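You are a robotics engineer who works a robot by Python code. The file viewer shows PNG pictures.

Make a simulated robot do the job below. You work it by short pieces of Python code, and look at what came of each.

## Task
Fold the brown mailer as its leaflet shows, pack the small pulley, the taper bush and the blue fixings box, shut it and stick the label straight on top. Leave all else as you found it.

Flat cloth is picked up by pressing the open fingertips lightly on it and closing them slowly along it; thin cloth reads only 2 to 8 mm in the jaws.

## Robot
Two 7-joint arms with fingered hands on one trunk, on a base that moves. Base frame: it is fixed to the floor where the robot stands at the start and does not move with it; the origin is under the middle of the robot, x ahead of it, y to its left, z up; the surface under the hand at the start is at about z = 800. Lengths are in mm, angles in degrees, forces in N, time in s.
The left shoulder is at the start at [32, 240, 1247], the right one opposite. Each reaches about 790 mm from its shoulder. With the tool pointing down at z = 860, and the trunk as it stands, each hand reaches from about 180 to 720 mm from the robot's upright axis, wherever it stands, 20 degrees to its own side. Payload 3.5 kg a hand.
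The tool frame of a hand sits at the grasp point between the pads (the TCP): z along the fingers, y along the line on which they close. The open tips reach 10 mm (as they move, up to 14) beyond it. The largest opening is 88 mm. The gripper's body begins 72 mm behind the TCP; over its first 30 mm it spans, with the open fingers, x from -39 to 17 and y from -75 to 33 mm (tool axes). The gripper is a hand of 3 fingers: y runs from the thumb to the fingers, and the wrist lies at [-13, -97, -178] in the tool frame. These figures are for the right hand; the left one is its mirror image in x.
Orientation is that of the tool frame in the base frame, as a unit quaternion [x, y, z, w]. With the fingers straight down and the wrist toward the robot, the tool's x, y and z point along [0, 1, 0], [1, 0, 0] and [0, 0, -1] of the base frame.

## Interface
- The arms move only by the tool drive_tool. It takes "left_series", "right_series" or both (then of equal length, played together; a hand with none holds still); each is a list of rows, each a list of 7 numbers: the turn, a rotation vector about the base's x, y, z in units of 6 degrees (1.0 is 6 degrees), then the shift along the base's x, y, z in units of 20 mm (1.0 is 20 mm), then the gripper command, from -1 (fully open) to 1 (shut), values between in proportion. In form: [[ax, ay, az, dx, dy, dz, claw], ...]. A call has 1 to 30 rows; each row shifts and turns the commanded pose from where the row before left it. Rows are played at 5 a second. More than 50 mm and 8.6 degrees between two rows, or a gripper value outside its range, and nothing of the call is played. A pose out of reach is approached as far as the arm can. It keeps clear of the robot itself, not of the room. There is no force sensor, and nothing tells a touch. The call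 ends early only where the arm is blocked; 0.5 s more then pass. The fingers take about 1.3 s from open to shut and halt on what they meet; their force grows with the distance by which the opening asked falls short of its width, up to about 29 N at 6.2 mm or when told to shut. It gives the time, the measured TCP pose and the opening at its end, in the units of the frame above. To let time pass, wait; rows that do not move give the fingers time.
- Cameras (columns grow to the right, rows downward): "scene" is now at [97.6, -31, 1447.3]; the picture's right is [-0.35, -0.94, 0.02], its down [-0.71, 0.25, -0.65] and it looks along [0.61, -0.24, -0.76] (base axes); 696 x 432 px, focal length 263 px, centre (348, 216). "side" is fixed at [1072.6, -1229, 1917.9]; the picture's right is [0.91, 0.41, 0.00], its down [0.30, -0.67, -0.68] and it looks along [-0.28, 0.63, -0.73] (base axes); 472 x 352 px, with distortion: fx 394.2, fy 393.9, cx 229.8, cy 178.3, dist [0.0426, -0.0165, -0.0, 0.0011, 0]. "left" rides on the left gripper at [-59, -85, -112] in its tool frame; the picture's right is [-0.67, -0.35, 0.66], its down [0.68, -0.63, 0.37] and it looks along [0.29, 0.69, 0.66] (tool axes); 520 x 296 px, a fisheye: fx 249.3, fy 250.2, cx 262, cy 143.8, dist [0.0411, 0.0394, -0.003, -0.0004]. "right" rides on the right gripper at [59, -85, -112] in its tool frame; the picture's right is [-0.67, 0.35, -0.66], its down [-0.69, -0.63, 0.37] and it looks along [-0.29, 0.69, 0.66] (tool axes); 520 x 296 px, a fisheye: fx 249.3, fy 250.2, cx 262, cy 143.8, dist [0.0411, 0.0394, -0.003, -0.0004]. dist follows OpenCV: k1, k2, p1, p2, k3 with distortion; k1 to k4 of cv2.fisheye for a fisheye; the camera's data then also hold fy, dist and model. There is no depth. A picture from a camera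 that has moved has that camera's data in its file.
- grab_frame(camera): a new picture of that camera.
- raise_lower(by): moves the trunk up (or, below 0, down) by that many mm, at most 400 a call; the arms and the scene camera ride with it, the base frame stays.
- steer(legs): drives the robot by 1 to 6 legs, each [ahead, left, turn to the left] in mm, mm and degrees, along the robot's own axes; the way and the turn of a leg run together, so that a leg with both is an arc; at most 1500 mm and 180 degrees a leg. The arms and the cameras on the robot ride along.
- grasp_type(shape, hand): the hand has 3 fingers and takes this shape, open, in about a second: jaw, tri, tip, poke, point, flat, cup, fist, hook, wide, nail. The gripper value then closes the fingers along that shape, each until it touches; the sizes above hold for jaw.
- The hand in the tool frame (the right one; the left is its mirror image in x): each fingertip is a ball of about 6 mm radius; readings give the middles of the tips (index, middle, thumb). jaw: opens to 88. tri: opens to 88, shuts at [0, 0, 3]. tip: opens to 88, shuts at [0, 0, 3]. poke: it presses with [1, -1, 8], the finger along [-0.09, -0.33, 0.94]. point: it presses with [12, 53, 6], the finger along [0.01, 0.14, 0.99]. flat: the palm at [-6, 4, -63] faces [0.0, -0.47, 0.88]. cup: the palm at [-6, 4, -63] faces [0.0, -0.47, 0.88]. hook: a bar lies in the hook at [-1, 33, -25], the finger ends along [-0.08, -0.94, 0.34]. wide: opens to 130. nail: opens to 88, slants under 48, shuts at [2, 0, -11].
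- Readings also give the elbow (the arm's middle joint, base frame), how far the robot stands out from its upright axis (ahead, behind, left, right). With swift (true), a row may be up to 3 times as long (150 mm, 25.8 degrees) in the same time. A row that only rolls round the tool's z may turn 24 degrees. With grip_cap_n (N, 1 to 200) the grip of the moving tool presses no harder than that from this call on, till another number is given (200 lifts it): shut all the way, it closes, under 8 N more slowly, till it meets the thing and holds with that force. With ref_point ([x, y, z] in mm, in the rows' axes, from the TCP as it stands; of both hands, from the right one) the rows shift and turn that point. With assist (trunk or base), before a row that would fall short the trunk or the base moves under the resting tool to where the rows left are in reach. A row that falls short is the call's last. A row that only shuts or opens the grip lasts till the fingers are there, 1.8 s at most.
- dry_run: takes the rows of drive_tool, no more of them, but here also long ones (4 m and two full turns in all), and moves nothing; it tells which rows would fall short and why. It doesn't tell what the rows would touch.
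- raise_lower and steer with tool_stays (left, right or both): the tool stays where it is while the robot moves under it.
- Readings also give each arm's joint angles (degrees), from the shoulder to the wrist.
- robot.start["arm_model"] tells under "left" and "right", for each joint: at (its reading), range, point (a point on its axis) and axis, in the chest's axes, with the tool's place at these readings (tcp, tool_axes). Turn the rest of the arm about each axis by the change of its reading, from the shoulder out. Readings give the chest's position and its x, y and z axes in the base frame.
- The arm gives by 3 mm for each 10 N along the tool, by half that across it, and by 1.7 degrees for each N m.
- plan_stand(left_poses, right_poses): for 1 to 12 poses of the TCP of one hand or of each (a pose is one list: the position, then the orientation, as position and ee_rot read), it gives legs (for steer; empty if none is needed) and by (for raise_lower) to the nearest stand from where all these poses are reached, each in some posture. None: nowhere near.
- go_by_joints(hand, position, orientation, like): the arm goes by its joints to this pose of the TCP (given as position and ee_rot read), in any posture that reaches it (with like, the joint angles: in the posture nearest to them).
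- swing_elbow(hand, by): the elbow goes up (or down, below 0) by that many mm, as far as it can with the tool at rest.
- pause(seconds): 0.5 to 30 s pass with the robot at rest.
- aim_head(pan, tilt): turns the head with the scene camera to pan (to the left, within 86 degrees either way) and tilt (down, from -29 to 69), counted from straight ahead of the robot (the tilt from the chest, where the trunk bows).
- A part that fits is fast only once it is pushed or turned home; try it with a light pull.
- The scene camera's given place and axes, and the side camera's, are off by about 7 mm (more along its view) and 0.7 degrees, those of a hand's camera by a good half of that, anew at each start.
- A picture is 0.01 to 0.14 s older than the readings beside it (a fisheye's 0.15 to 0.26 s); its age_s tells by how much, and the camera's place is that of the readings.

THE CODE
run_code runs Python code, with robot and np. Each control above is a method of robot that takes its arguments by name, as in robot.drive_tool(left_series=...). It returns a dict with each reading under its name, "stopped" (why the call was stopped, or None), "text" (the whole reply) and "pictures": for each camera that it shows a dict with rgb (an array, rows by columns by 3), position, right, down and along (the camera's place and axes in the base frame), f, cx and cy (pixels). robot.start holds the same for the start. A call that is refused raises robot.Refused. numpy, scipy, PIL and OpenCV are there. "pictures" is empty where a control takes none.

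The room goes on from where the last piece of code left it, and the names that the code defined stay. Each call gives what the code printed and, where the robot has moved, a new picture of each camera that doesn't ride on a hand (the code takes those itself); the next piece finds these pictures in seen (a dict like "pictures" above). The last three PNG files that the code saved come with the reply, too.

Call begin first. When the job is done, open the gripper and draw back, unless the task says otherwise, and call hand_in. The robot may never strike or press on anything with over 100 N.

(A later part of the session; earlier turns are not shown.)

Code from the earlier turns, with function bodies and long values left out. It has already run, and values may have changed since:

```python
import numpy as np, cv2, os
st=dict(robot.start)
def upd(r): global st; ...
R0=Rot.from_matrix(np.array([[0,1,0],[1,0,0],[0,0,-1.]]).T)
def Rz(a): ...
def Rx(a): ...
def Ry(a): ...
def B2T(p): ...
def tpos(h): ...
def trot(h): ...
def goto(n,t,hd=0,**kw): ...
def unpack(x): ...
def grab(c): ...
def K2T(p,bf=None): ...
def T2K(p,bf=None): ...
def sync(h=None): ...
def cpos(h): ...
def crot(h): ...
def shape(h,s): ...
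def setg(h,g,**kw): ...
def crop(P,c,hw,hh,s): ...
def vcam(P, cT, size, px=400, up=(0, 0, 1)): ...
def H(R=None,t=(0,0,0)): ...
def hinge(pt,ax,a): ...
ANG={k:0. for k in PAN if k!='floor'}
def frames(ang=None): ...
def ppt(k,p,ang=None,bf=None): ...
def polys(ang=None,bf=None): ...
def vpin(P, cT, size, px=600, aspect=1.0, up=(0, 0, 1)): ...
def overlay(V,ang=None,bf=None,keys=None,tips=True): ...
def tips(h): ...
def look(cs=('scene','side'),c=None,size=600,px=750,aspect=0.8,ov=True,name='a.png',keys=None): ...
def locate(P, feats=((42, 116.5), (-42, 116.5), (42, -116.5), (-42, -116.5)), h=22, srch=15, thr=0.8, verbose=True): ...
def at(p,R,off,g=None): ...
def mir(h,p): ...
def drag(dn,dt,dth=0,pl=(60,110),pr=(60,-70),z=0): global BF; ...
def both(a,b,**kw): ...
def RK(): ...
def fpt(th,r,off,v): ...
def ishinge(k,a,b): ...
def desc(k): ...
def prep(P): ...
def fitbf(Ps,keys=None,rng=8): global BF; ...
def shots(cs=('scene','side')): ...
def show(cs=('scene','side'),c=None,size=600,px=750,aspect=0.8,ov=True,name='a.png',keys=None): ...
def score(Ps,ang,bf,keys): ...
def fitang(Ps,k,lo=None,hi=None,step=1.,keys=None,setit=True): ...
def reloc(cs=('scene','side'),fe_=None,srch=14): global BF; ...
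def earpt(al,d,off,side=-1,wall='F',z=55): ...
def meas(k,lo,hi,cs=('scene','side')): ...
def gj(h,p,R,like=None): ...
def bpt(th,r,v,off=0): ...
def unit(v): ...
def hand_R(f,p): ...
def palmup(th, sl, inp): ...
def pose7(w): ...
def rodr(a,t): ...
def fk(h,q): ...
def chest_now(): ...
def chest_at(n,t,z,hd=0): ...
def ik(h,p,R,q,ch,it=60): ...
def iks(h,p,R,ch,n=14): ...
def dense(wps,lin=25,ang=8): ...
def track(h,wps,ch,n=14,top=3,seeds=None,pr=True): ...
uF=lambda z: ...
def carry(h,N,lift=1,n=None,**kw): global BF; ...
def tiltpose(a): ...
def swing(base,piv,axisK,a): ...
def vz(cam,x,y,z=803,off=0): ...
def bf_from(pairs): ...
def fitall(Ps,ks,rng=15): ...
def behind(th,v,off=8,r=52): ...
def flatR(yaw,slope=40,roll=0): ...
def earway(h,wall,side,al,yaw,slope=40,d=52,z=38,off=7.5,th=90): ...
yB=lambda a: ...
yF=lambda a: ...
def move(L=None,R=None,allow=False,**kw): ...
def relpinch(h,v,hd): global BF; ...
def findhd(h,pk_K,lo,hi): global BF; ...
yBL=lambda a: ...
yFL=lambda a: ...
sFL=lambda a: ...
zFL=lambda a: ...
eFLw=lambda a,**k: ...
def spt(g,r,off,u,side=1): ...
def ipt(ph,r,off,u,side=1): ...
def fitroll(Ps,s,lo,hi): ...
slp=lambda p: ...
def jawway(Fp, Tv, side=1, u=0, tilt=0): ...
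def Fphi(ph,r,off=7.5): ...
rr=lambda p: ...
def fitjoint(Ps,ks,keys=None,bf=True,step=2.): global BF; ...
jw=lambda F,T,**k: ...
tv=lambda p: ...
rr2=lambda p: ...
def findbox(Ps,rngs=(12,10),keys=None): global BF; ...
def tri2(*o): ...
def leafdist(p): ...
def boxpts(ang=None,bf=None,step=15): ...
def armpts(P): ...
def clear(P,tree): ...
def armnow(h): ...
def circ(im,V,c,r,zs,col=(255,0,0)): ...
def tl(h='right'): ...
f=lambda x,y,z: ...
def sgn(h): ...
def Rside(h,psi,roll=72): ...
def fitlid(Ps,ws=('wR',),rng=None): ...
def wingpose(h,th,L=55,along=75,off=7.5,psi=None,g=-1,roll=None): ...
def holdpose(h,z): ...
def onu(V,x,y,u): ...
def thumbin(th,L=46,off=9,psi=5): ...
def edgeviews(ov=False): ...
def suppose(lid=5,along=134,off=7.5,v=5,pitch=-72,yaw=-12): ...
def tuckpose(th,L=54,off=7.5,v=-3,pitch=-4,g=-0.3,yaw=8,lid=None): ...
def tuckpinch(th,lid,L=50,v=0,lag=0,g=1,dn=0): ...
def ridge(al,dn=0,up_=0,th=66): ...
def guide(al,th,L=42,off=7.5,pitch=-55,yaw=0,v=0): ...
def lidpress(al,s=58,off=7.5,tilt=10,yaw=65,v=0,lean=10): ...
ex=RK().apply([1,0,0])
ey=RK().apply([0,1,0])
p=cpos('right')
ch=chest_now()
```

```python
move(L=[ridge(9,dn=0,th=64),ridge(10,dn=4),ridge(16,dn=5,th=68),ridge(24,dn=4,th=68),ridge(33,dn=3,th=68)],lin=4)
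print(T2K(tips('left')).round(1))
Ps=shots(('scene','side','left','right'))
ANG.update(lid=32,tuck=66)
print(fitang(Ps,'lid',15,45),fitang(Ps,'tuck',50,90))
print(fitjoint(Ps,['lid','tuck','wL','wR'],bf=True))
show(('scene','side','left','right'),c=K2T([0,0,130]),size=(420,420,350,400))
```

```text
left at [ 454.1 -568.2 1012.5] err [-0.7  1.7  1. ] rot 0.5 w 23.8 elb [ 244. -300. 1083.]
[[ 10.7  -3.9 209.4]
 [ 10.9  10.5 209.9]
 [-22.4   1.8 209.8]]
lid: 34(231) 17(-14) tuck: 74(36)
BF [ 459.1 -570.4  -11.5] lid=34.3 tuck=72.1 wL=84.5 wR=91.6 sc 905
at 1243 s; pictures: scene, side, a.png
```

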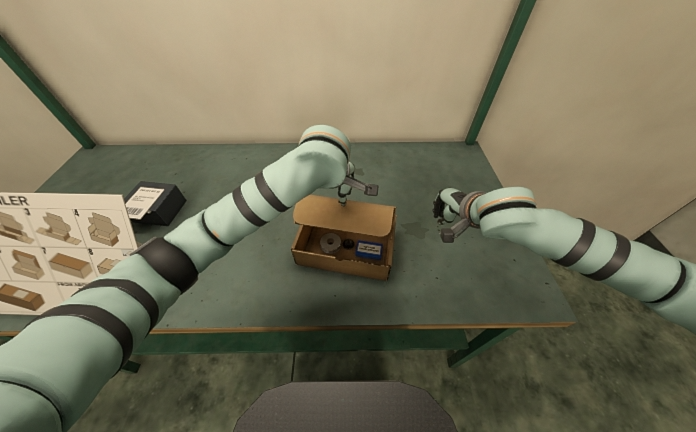

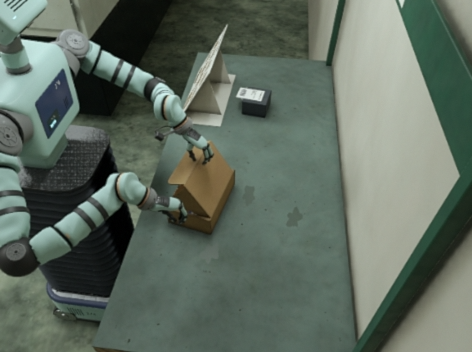

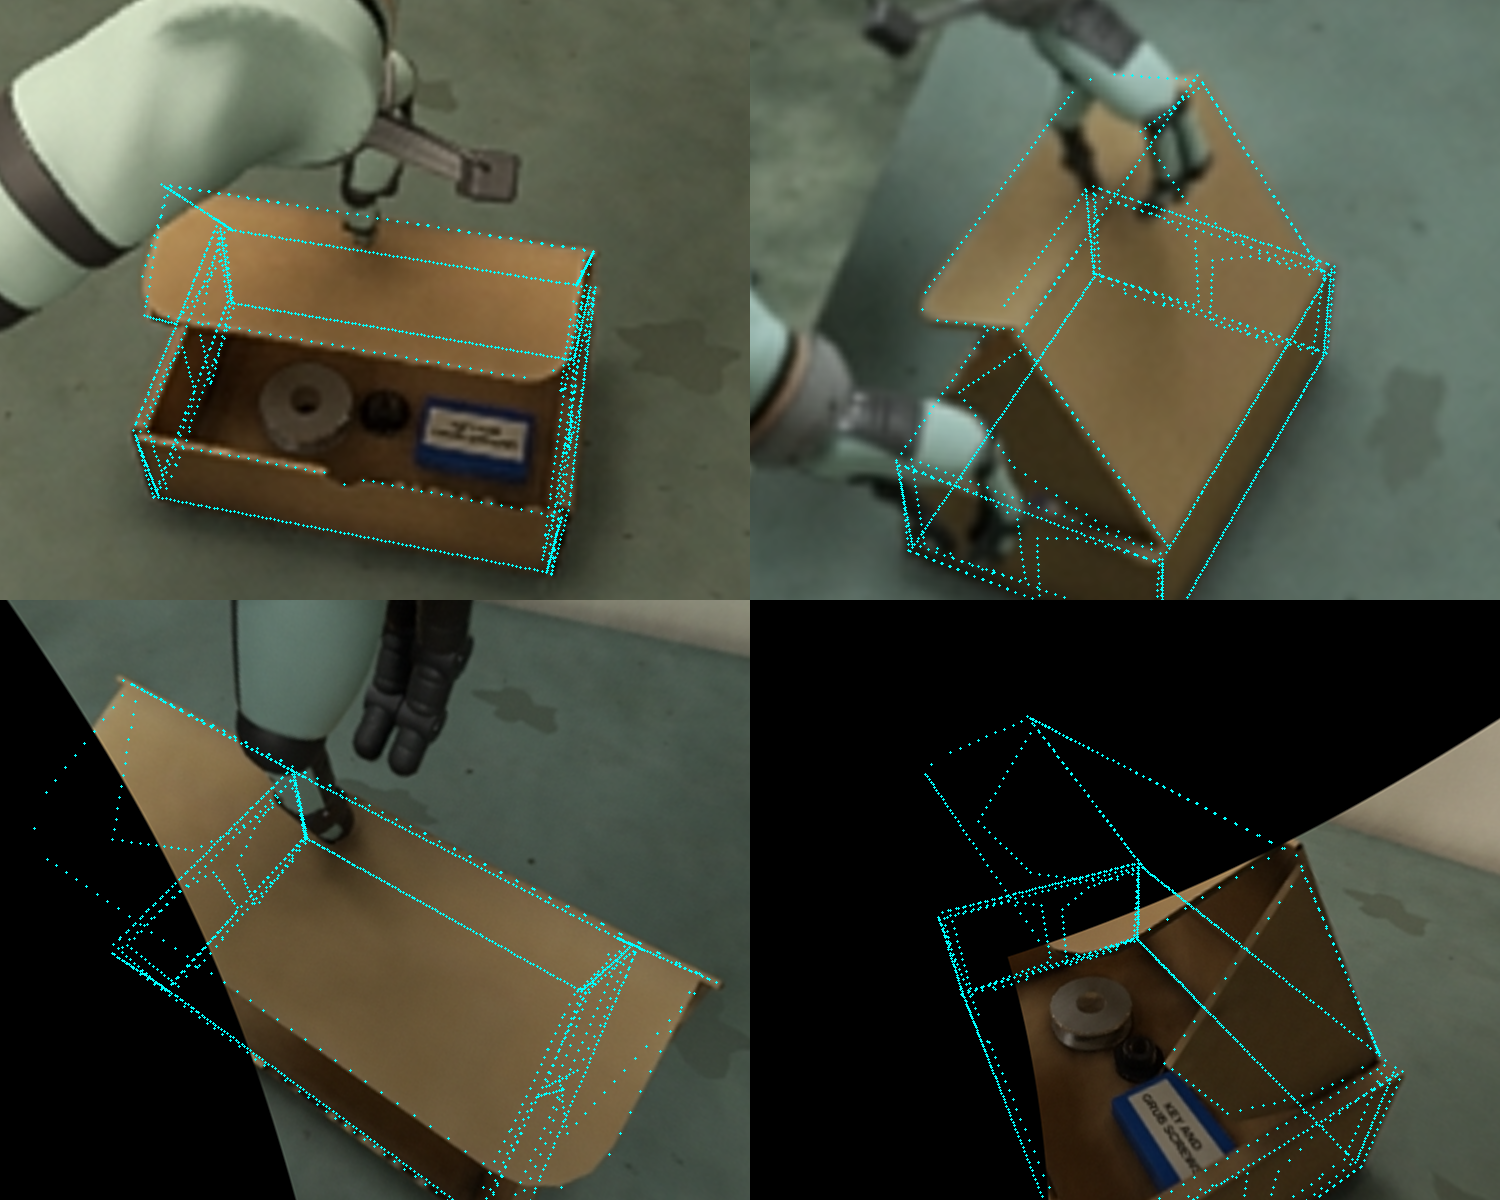

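```python
move(R=[(K2T([-95,-150,150]),RK()*Rz(45)*Ry(-15)*R0,0.9),(K2T([-125,-40,70]),RK()*Rz(55)*Ry(-25)*R0,0.9)],free=True,dry=True)
move(L=[ridge(40,dn=2,th=70),ridge(48,dn=1.5,th=68)],lin=3)
print(T2K(tips('left')).round(1))
move(R=[(K2T([-60,-200,120]),RK()*Rz(50)*Ry(-22)*R0,0.9)],free=True)
Ps=shots(('scene','side','left','right'))
ANG.update(lid=48,tuck=70)
print(fitang(Ps,'lid',35,60),fitang(Ps,'tuck',50,90))
print(fitjoint(Ps,['lid','tuck'],bf=True))
show(('scene','side','left','right'),c=K2T([-10,10,110]),size=(380,380,350,330),ov=False)
```

```text
every row is in reach
right fingertips at the last pose, as now bent (base frame): [[479.0, -459.0, 871.0], [491.0, -466.0, 871.0], [476.0, -475.0, 863.0]]
left at [ 423.2 -563.8  983.7] err [-0.6 -0.6  1.4] rot 0.5 w 22.6 elb [ 225. -285. 1057.]
[[-19.8  -6.1 180.5]
 [-19.6   8.3 181. ]
 [-54.   -0.4 181.6]]
right at [ 358.4 -755.4  921.5] err [-2.1 -0.9  1.5] rot 0.3 w 4.2 elb [   63. -1077.  1118.]
lid: 50(149) tuck: 66(29) 62(27)
BF [ 457.9 -565.8  -11.7] lid=48.6 tuck=67.0 sc 1013
at 1248 s; pictures: scene, side, a.png
```

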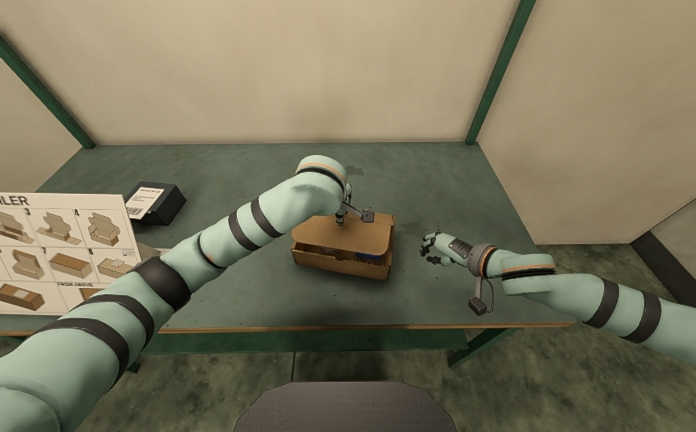

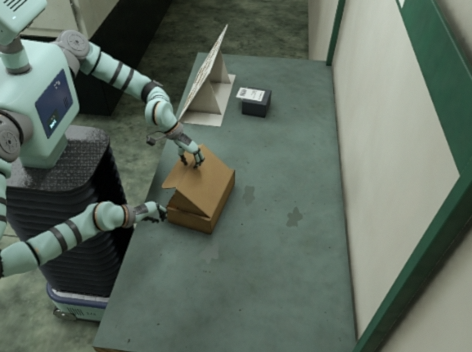

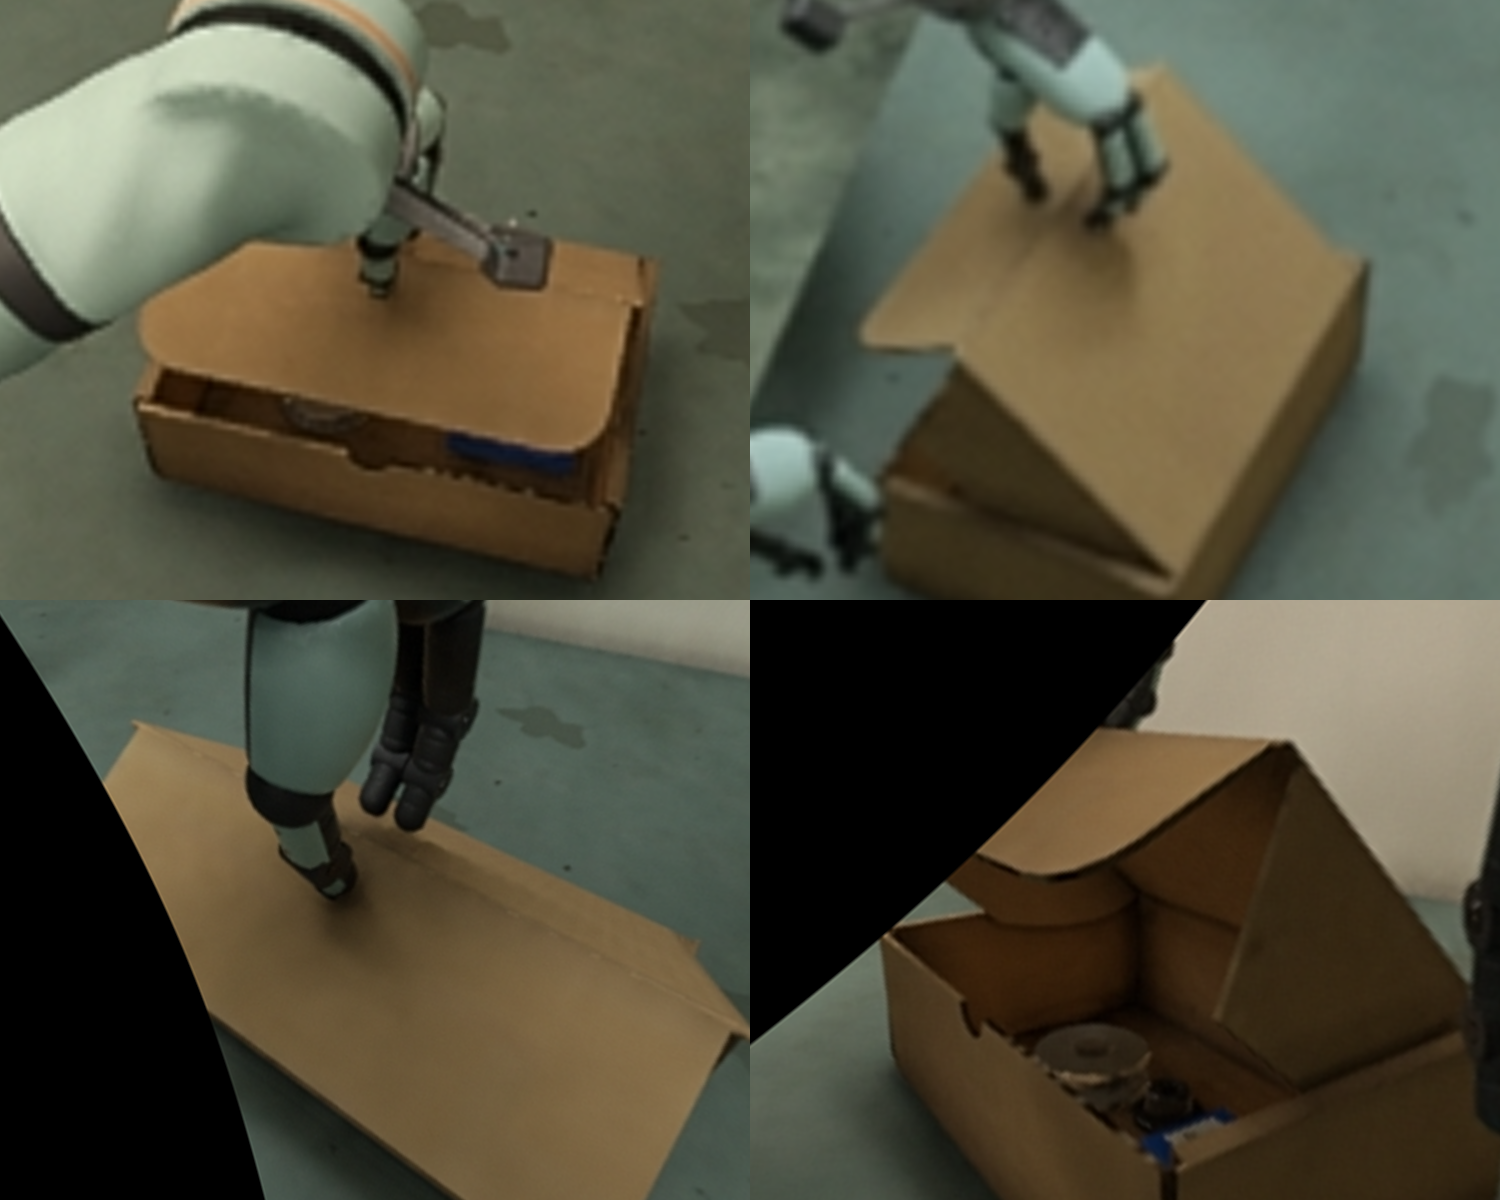

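```python
BF=np.array([458.6,-569,-11.6])
move(L=[ridge(53,dn=1,th=67)],lin=3)
a=lidpress(53,off=45)
way=[(K2T([20,-190,190]),RK()*Rz(55)*Rx(10)*R0,0.9),(K2T([75,-70,175]),a[1],0.9),a]
move(R=way,free=True,lin=22)
move(R=[lidpress(53,off=18)],free=True,lin=8)
print(T2K(tips('right')).round(1),st['right_joint angles'])
Ps=shots(('scene','side','left','right'))
ANG.update(lid=53.5,tuck=67)
print(fitjoint(Ps,['lid','tuck'],bf=True,keys=['F','B','lid','tuck','oL','oR']))
show(('scene','side','left','right'),c=K2T([-10,0,120]),size=(380,380,350,330))
```

```text
left at [ 413.2 -562.   972. ] err [-1.8 -1.9  0.8] rot 0.4 w 21.7 elb [ 214. -281. 1047.]
right at [ 516.7 -582.4  953.3] err [-0.9 -0.8  1. ] rot 0.2 w 4.2 elb [ 273. -887. 1174.]
right at [ 501.6 -577.6  932.6] err [-0.   0.8  1.9] rot 0.3 w 4.2 elb [ 273. -888. 1163.]
[[ 42.    9.9 131.8]
 [ 54.9   4.2 127.2]
 [ 38.9  -8.  128.7]] [71.9, 34.4, -74.7, 69.3, 110.9, -43.1, 0.5]
BF [ 458.3 -570.7  -11.9] lid=53.4 tuck=62.3 sc 426
at 1255 s; pictures: scene, side, a.png
```

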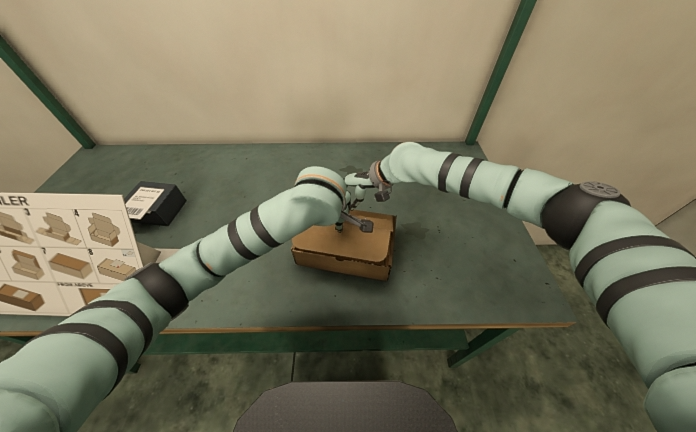

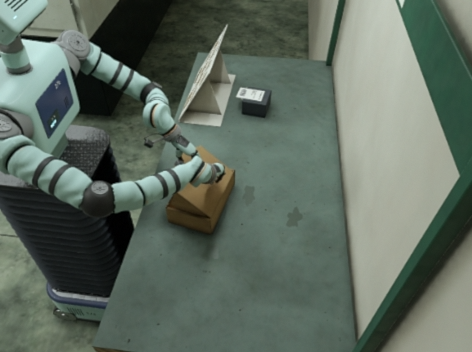

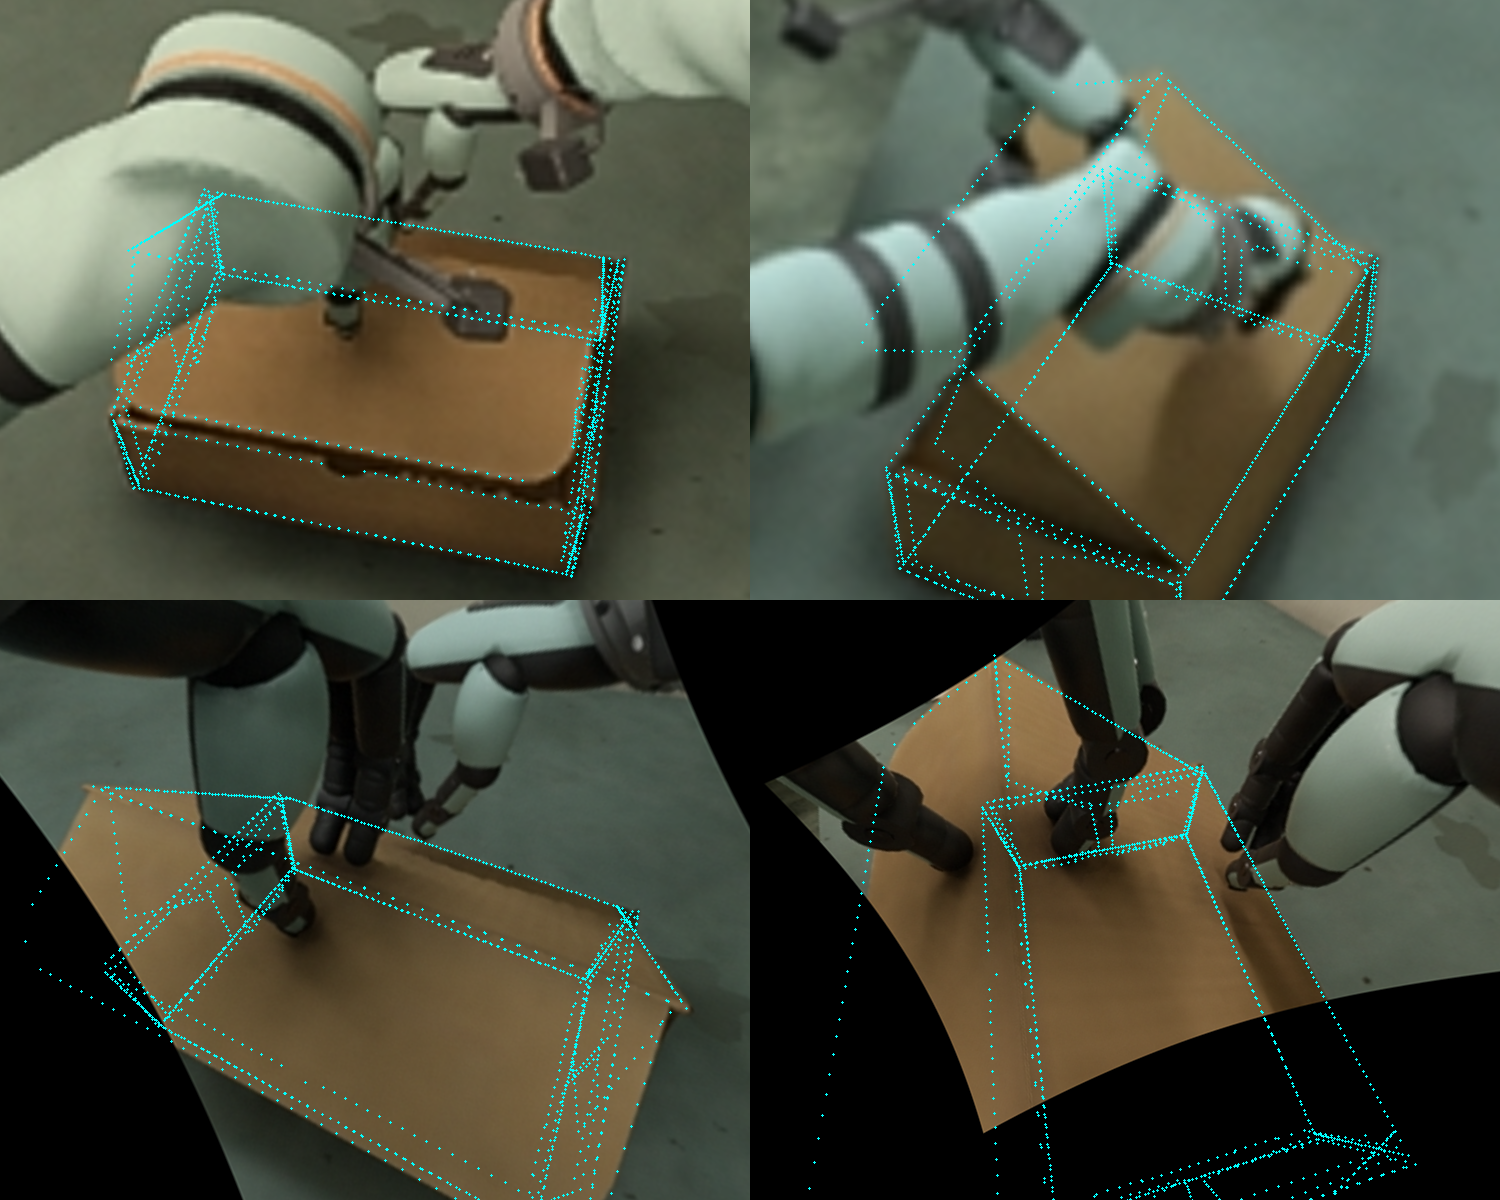

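```python
ANG['tuck']=65
def AP(al,off=6,s=58): return lidpress(al,s=s,off=off,tilt=15,lean=6,v=3)
move(R=[AP(53,off=14),AP(53,off=6)],lin=3,ang=2)
print(T2K(tips('right')).round(1))
p=cpos('left');Rl=crot('left')
move(L=[(p+[0,0,8],Rl,0.5),(p+[0,0,25]-10*ex,Rl,0.5)],lin=3)
Ps=shots(('scene','side','left','right'))
print(T2K(tips('right')).round(1))
print(fitang(Ps,'lid',35,60),fitang(Ps,'tuck',50,90))
print(fitjoint(Ps,['lid','tuck'],bf=True,keys=['F','B','lid','tuck','oL','oR']))
show(('scene','side','left','right'),c=K2T([-10,0,120]),size=(380,380,350,330))
```

```text
right at [ 494.7 -575.4  921.3] err [-0.4  0.3  0.2] rot 0.4 w 4.2 elb [ 275. -869. 1161.]
[[ 34.4  12.4 120. ]
 [ 47.    6.7 114.7]
 [ 31.6  -5.7 118.4]]
left at [ 405.  -558.8  994.8] err [-0.1 -0.8 -1.4] rot 0.6 w 22.7 elb [ 221. -281. 1052.]
[[ 34.1  12.8 119.6]
 [ 46.7   7.  114.3]
 [ 31.3  -5.4 118. ]]
lid: 58(174) 40(-23) tuck: 56(44)
BF [ 457.6 -571.5  -11.7] lid=58.2 tuck=57.0 sc 407
at 1260 s; pictures: scene, side, a.png
```

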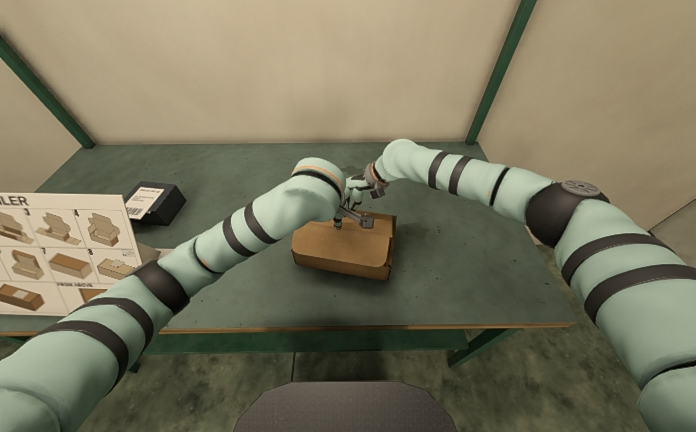

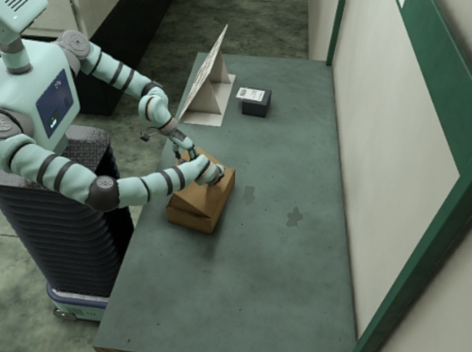

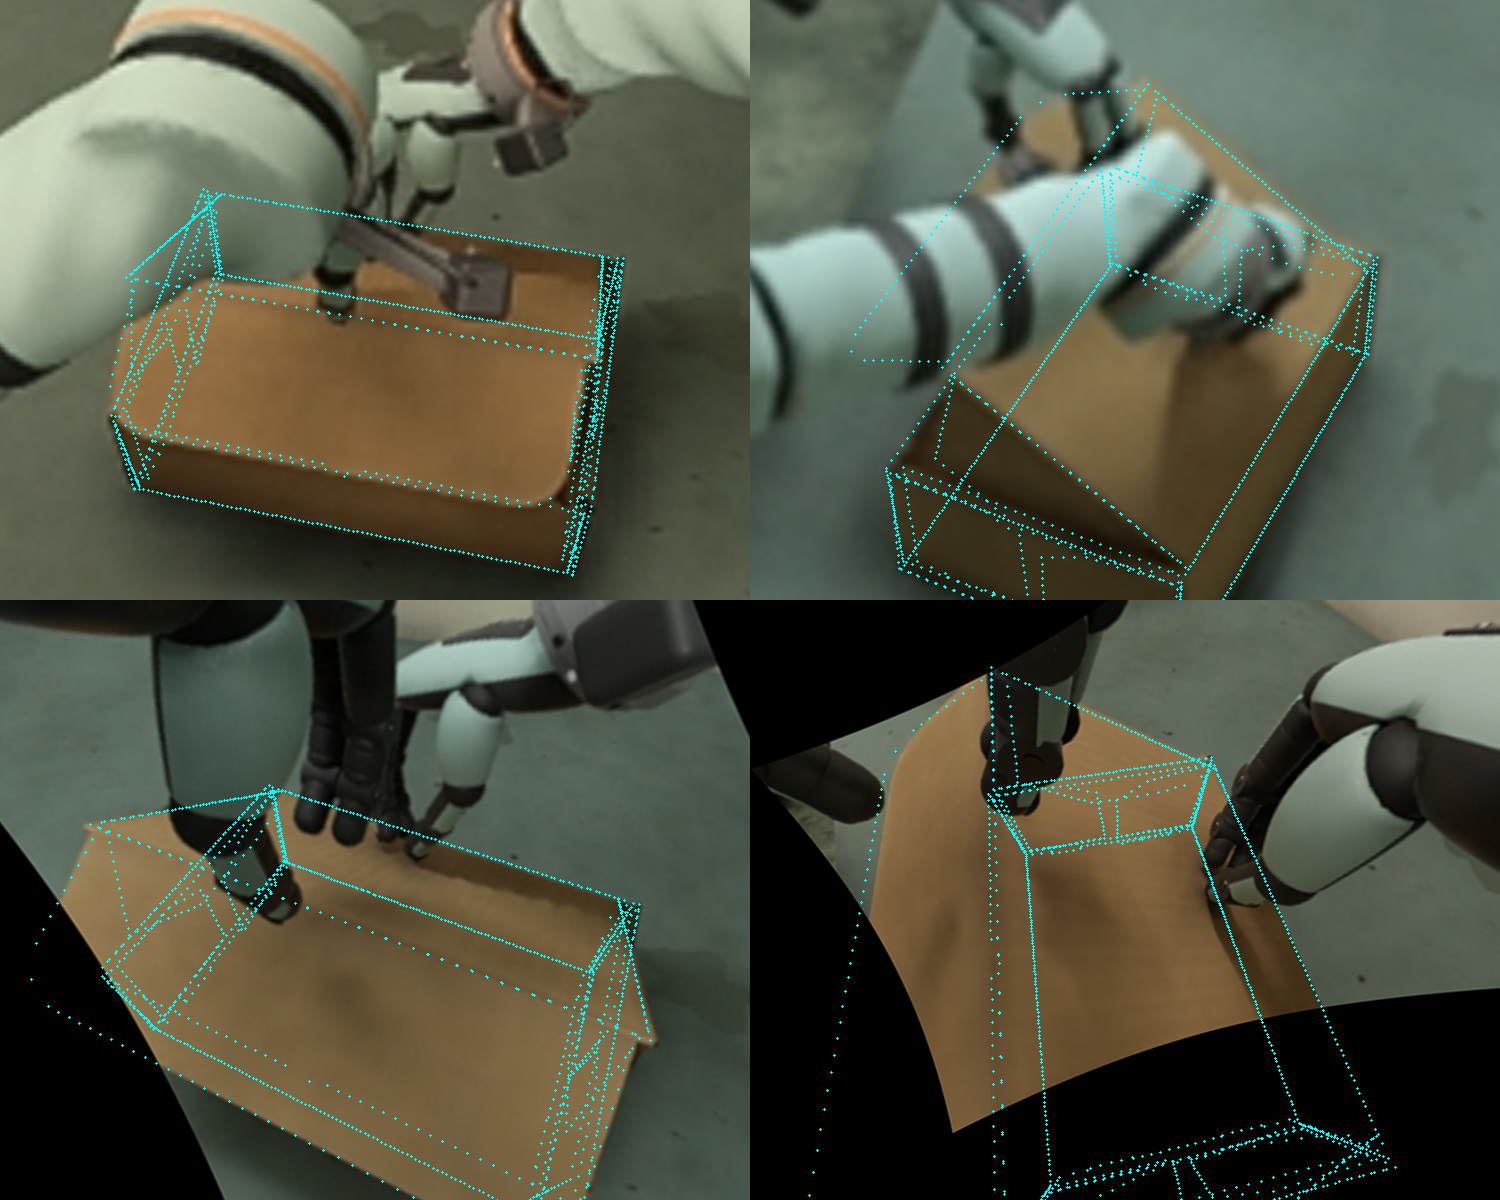

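```python
def guide(al,th,L=42,off=7.5,yaw=0,v=0,du=0):
    p=ppt('tuck',[310+L,v,1.5-off],{'lid':al,'tuck':th})+du*ex
    pitch=-min(55,al+th-90-8)
    return at(p,RK()*Rz(yaw)*Ry(pitch)*R0,[2,19,3],0.4)
move(L=[guide(54,60,off=35)],lin=15,free=True)
move(R=[AP(49)],lin=2)
move(L=[guide(54,60,off=18)],lin=8,free=True)
Ps=shots(('scene','side','left','right'))
ANG.update(lid=54,tuck=60)
print(fitang(Ps,'lid',40,62),fitang(Ps,'tuck',45,90))
print(fitjoint(Ps,['lid','tuck'],bf=True,keys=['F','B','lid','tuck','oL','oR']))
print(T2K(tips('left')).round(1),st['left_joint angles'])
show(('scene','side','left','right'),c=K2T([-30,0,120]),size=(380,380,300,300))
```

```text
left at [ 343.4 -550.6  983.1] err [ 1.  -0.9  1.5] rot 0.3 w 26.3 elb [ 176. -244. 1016.]
right at [ 496.5 -575.3  923.7] err [-0.8  1.7 -0.3] rot 0.2 w 3.4 elb [ 277. -868. 1162.]
left at [ 347.7 -550.3  965.3] err [-1.4  0.8 -0.8] rot 0.3 w 26.3 elb [ 174. -240. 1019.]
lid: 55(185) 41(-57) tuck: 61(63)
BF [ 456.6 -570.3  -10.8] lid=54.4 tuck=63.0 sc 537
[[ -91.4   -6.3  167.6]
 [ -92.1    7.9  167.7]
 [-128.3   -0.8  158.8]] [39.7, 26.4, -57.9, 127.0, 35.6, -113.9, 101.2]
at 1263 s; pictures: scene, side, a.png
```

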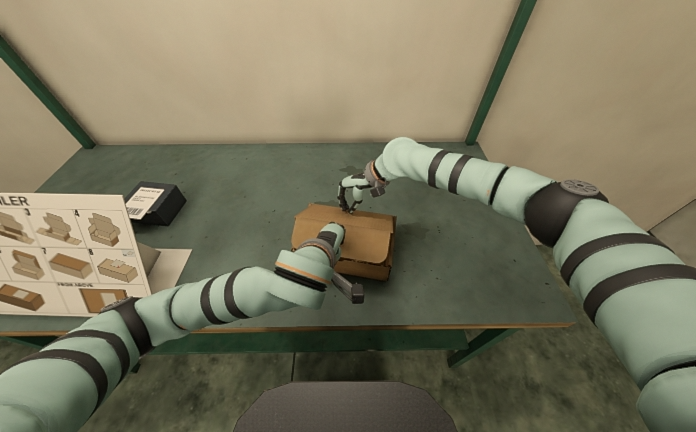

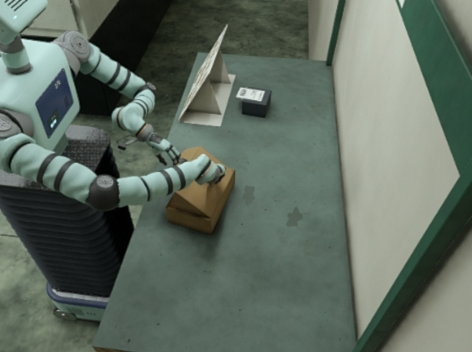

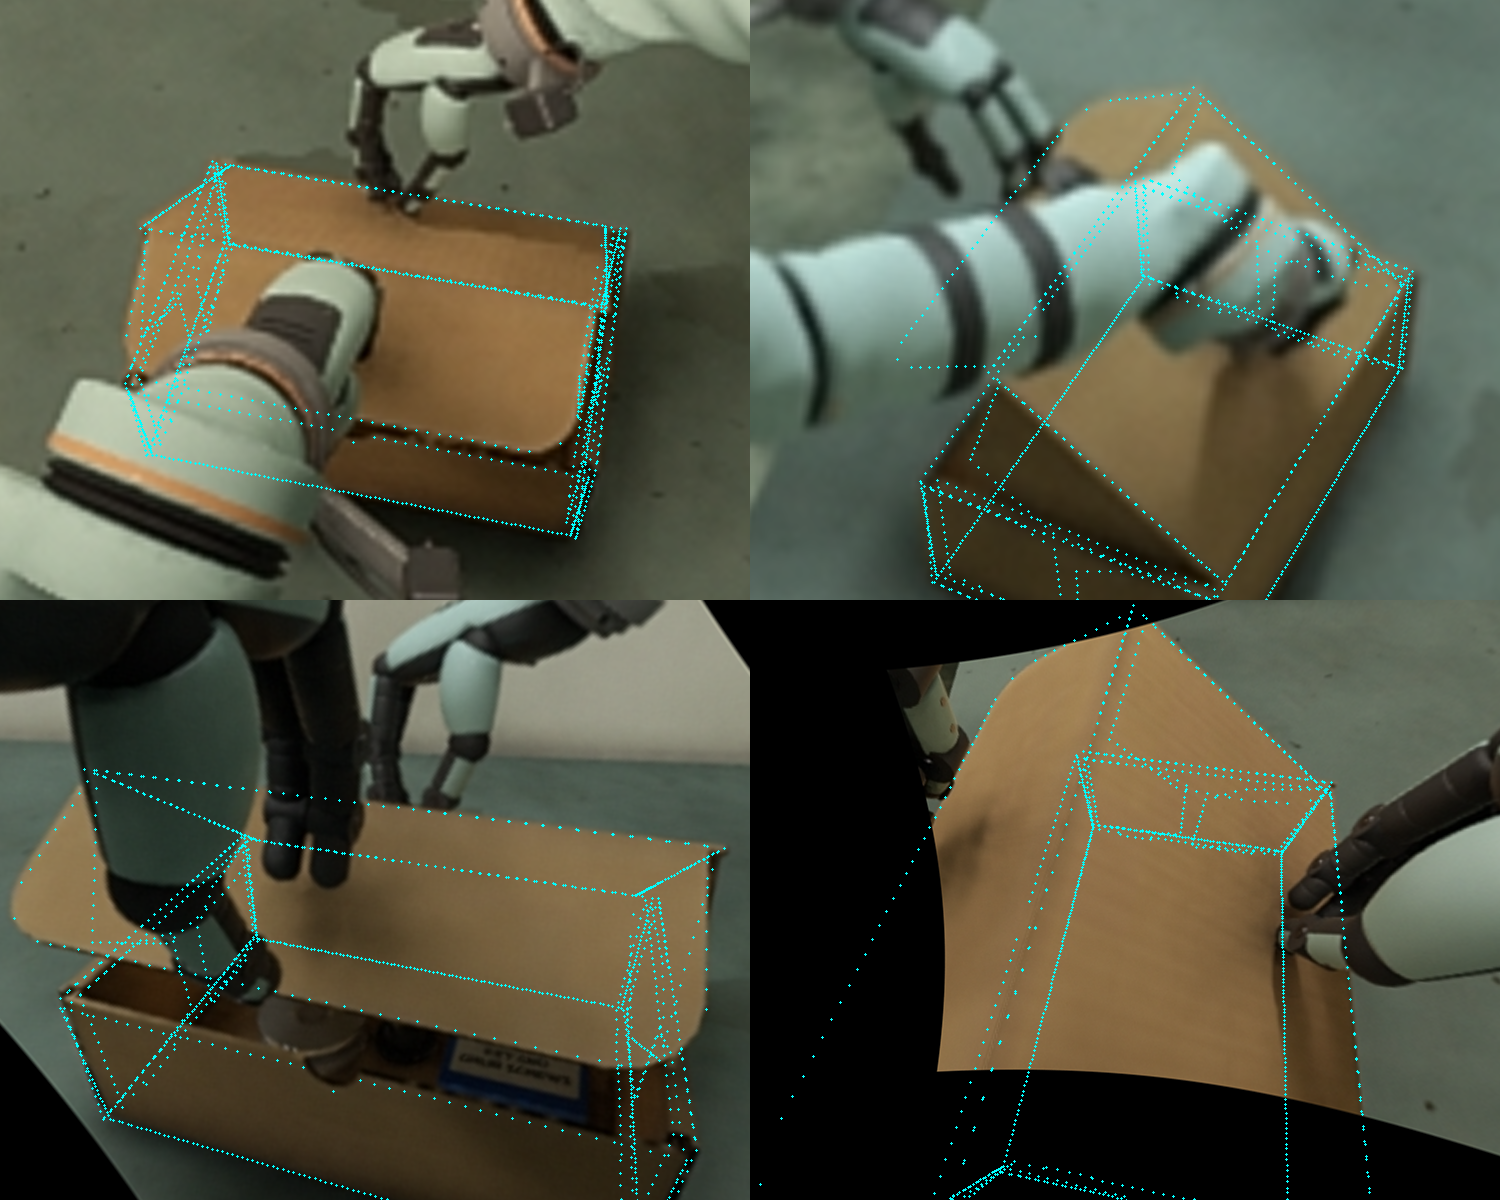

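```python
BF=np.array([458.0,-570.4,-11.4]);ANG['F']=88
move(L=[guide(54,62),guide(54,75),guide(54,88)],lin=4,ang=4)
Ps=shots(('scene','side','left','right'))
ANG.update(lid=55,tuck=85)
KB=['F','B','lid','tuck','oL','oR']
print(fitang(Ps,'lid',45,68),fitang(Ps,'tuck',60,105))
print(fitjoint(Ps,['lid','tuck','F'],bf=True,keys=KB))
print(T2K(tips('left')).round(1),T2K(tips('right')).round(1),st['left_joint angles'])
show(('scene','side','left','right'),c=K2T([-40,0,105]),size=(380,380,300,300))
```

```text
left at [ 365.4 -553.7  930.2] err [-1.   0.3  0.6] rot 0.1 w 26.9 elb [ 159. -214. 1014.]
lid: 56(150) tuck: 81(53) 71(4)
BF [ 461.8 -570.7  -10.6] lid=56.8 tuck=78.0 F=88.3 sc 507
[[ -82.4   -7.4  140.8]
 [ -82.6    7.8  141. ]
 [-111.1   -0.8  114.9]] [[ 32.9  11.6 122.2]
 [ 45.3   5.6 116.9]
 [ 29.6  -5.4 120.9]] [37.8, 31.1, -78.0, 117.3, -13.9, -94.2, 116.2]
at 1266 s; pictures: scene, side, a.png
```

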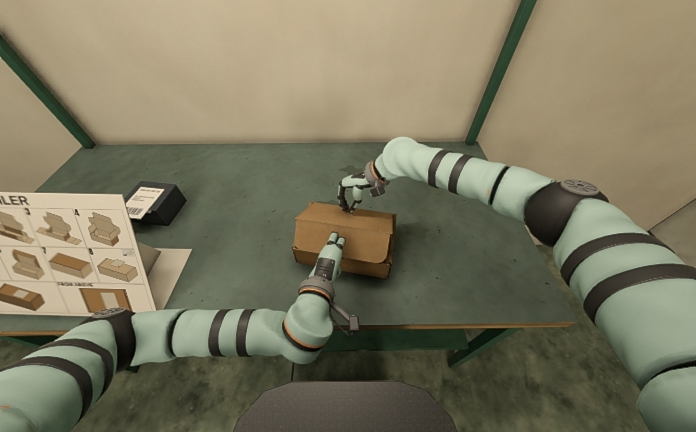

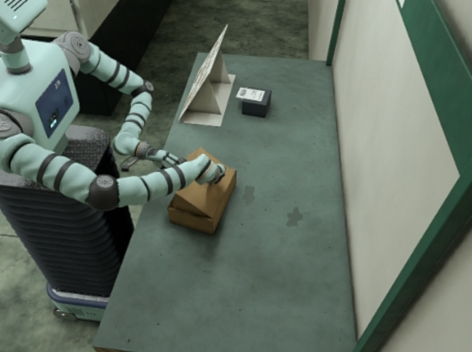

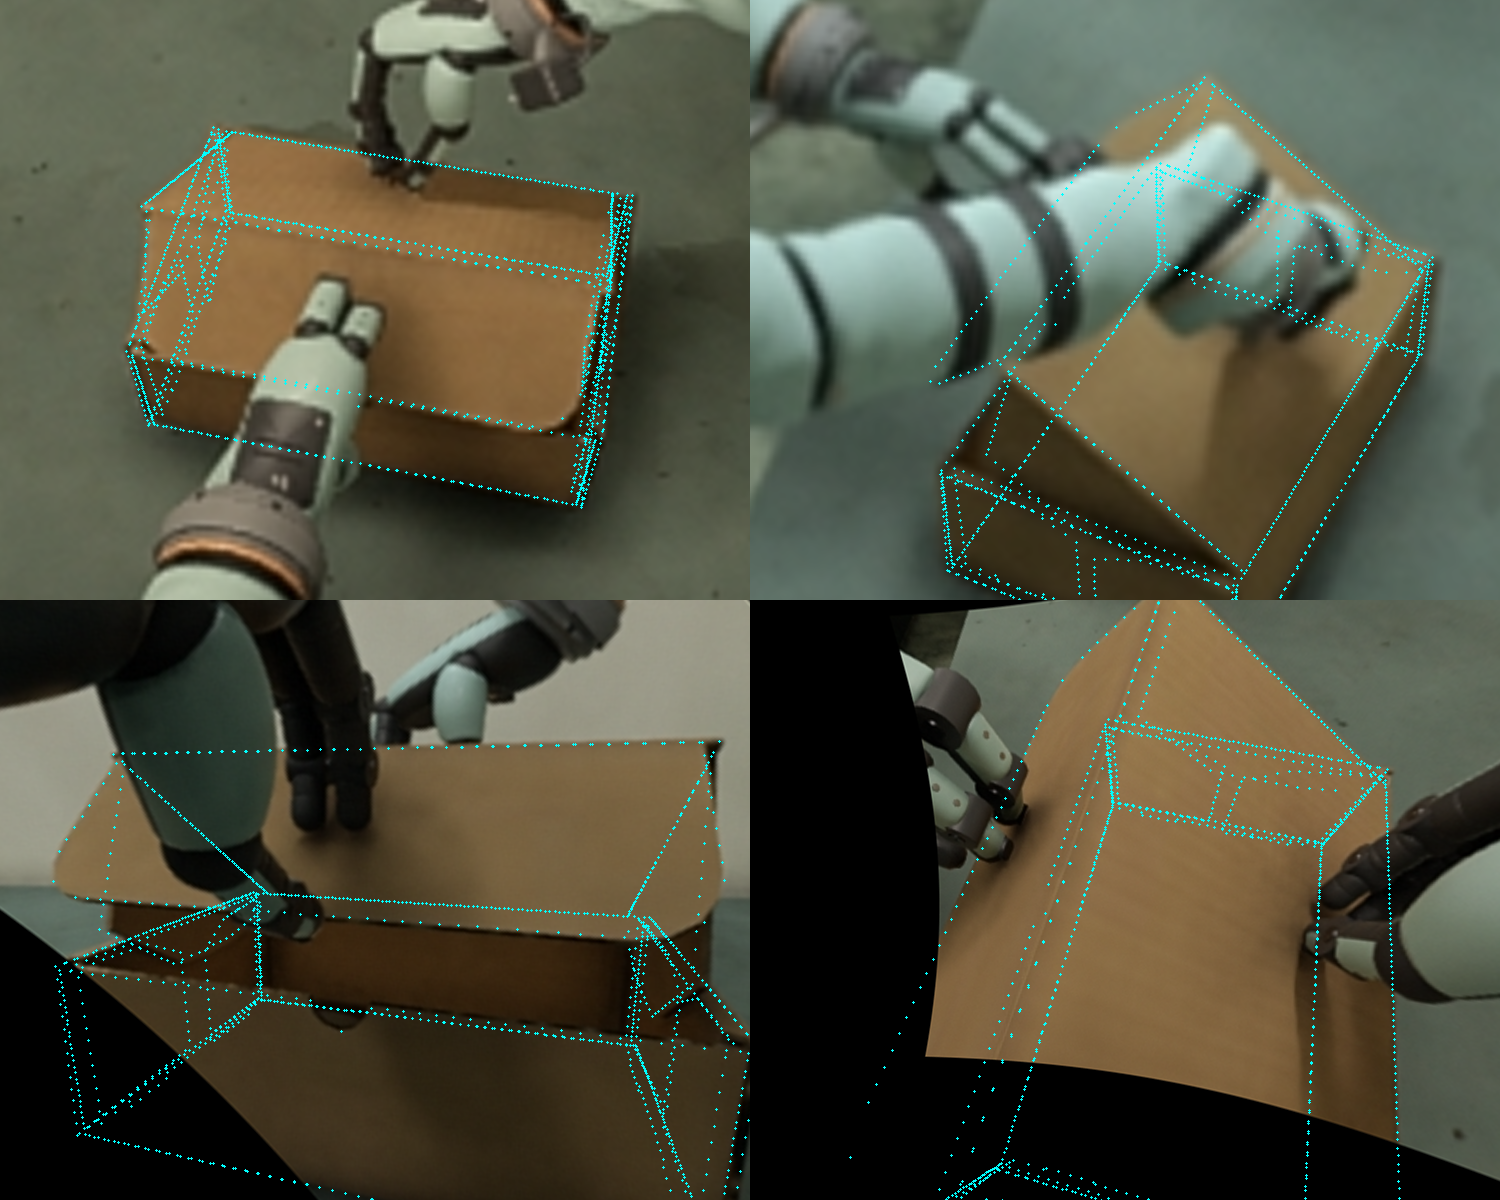

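```python
def backstop(du=0,z=62,tilt=5,lean=12,yaw=85,g=-0.1):
    return at(K2T([80.5+7.5+du,0,z]),RK()*Ry(tilt)*Rx(lean)*Rz(yaw)*R0,[2.5,0,3],g)
ch=chest_now();q0=np.array(st['right_joint angles'])
for kw in (dict(),dict(tilt=0,lean=15),dict(tilt=0,lean=10,yaw=80),dict(tilt=10,lean=6,yaw=68)):
    print(kw);track('right',[(tpos('right'),trot('right'),0),backstop(du=12,z=125,**kw),backstop(du=12,**kw),backstop(**kw)],ch,seeds=[q0])
```

```text
{}
False -4 q0 [ 73.  30. -74.  62. 117. -52.   0.] q1 [ 75.  11. -62.  12. 145. -70. -60.] elb [ 274. -867. 1144.] [ 279. -764. 1161.]
{'tilt': 0, 'lean': 15}
False -2 q0 [ 73.  30. -74.  62. 117. -52.   0.] q1 [ 71.  10. -63.  12. 148. -62. -72.] elb [ 271. -867. 1132.] [ 275. -768. 1161.]
{'tilt': 0, 'lean': 10, 'yaw': 80}
True 10 q0 [ 73.  30. -74.  62. 117. -52.   0.] q1 [ 67.  15. -60.  29. 128. -55. -54.] elb [ 266. -867. 1116.] [ 275. -760. 1161.]
{'tilt': 10, 'lean': 6, 'yaw': 68}
False -3 q0 [ 73.  30. -74.  62. 117. -52.   0.] q1 [ 75.   9. -65.  12. 134. -62. -38.] elb [ 275. -867. 1153.] [ 282. -768. 1161.]
at 1266 s; pictures: none, as the robot has not moved
```

```python
ql=np.array(st['left_joint angles'])
for st_ in ((-5,-567,1230,0),(-30,-580,1230,10),(-35,-590,1210,14),(-5,-600,1200,0)):
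    ch=chest_at(*st_);print(st_)
    q1=ik('right',tpos('right'),trot('right'),q0,ch)[0]
    track('right',[(tpos('right'),trot('right'),0),backstop(du=12,z=125),backstop(du=12),backstop()],ch,seeds=[q1])
    q2=ik('left',*guide(54,65)[:2],ql,ch)[0]
    track('left',[guide(54,65),guide(54,88),guide(54,108),guide(70,108)],ch,seeds=[q2])
```

```text
(-5, -567, 1230, 0)
True 36 q0 [ 74.  39. -80.  82. 107. -44.  13.] q1 [ 61.  25. -62.  52. 126. -55. -45.] elb [ 305. -906. 1098.] [ 321. -846. 1174.]
True 13 q0 [  31.   24.  -63.  131.   21. -115.  101.] q1 [ 31.  26. -88. 105. -36. -99. 132.] elb [ 177. -244.  981.] [ 190. -220.  992.]
(-30, -580, 1230, 10)
True 36 q0 [ 71.  49. -80.  86. 105. -40.  17.] q1 [ 57.  37. -61.  59. 126. -50. -43.] elb [ 319. -912. 1103.] [ 336. -867. 1184.]
True 21 q0 [  42.   22.  -67.  123.   24. -103.   98.] q1 [ 37.  22. -88.  98. -39. -85. 130.] elb [ 122. -240.  988.] [ 156. -224. 1013.]
(-35, -590, 1210, 14)
True 37 q0 [ 73.  57. -81.  93. 102. -39.  24.] q1 [ 58.  46. -63.  69. 125. -45. -37.] elb [ 336. -924. 1098.] [ 352. -894. 1184.]
True 21 q0 [  47.   21.  -65.  123.   29. -104.   95.] q1 [ 40.  22. -87. 101. -38. -81. 125.] elb [ 109. -244.  974.] [ 148. -226. 1001.]
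(-5, -600, 1200, 0)
True 40 q0 [ 80.  38. -82.  85. 105. -44.  22.] q1 [ 66.  27. -65.  60. 122. -51. -36.] elb [ 323. -922. 1083.] [ 341. -883. 1165.]
True 4 q0 [  31.   28.  -58.  140.   27. -121.  100.] q1 [ 32.  34. -86. 116. -36. -99. 129.] elb [ 179. -256.  955.] [ 192. -221.  974.]
at 1266 s; pictures: none, as the robot has not moved
```

```python
move(L=[guide(56,66,L=40),guide(56,62,L=40,off=25)],lin=4,ang=4)
goto(-33,-580,10,tool_stays='both');sync()
upd(robot.aim_head(pan=-10,tilt=48))
print(T2K(tips('right')).round(1),st['right_joint angles'],st['left_joint angles'])
Ps=shots(('scene','side','left','right'))
ANG.update(lid=56,tuck=62)
print(fitang(Ps,'lid',45,68),fitang(Ps,'tuck',50,80))
print(fitjoint(Ps,['lid','tuck'],bf=True,keys=KB))
show(('scene','side','left','right'),c=K2T([-40,0,105]),size=(380,380,300,300))
```

```text
left at [ 350.3 -552.2  963.5] err [ 1.4 -0.6 -0.8] rot 0.3 w 26.6 elb [ 166. -239. 1013.]
robot [ -39.49 -581.49    9.6 ]
[[ 35.1  14.3 123. ]
 [ 47.5   8.3 117.6]
 [ 32.   -3.4 122. ]] [70.6, 48.2, -79.4, 83.9, 106.7, -41.4, 15.0] [41.6, 21.8, -64.6, 125.0, 27.7, -107.2, 97.5]
lid: 55(144) tuck: 68(23) 60(15)
BF [ 460.4 -570.6  -12. ] lid=55.0 tuck=63.4 sc 534
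at 1273 s; pictures: scene, side, a.png
```

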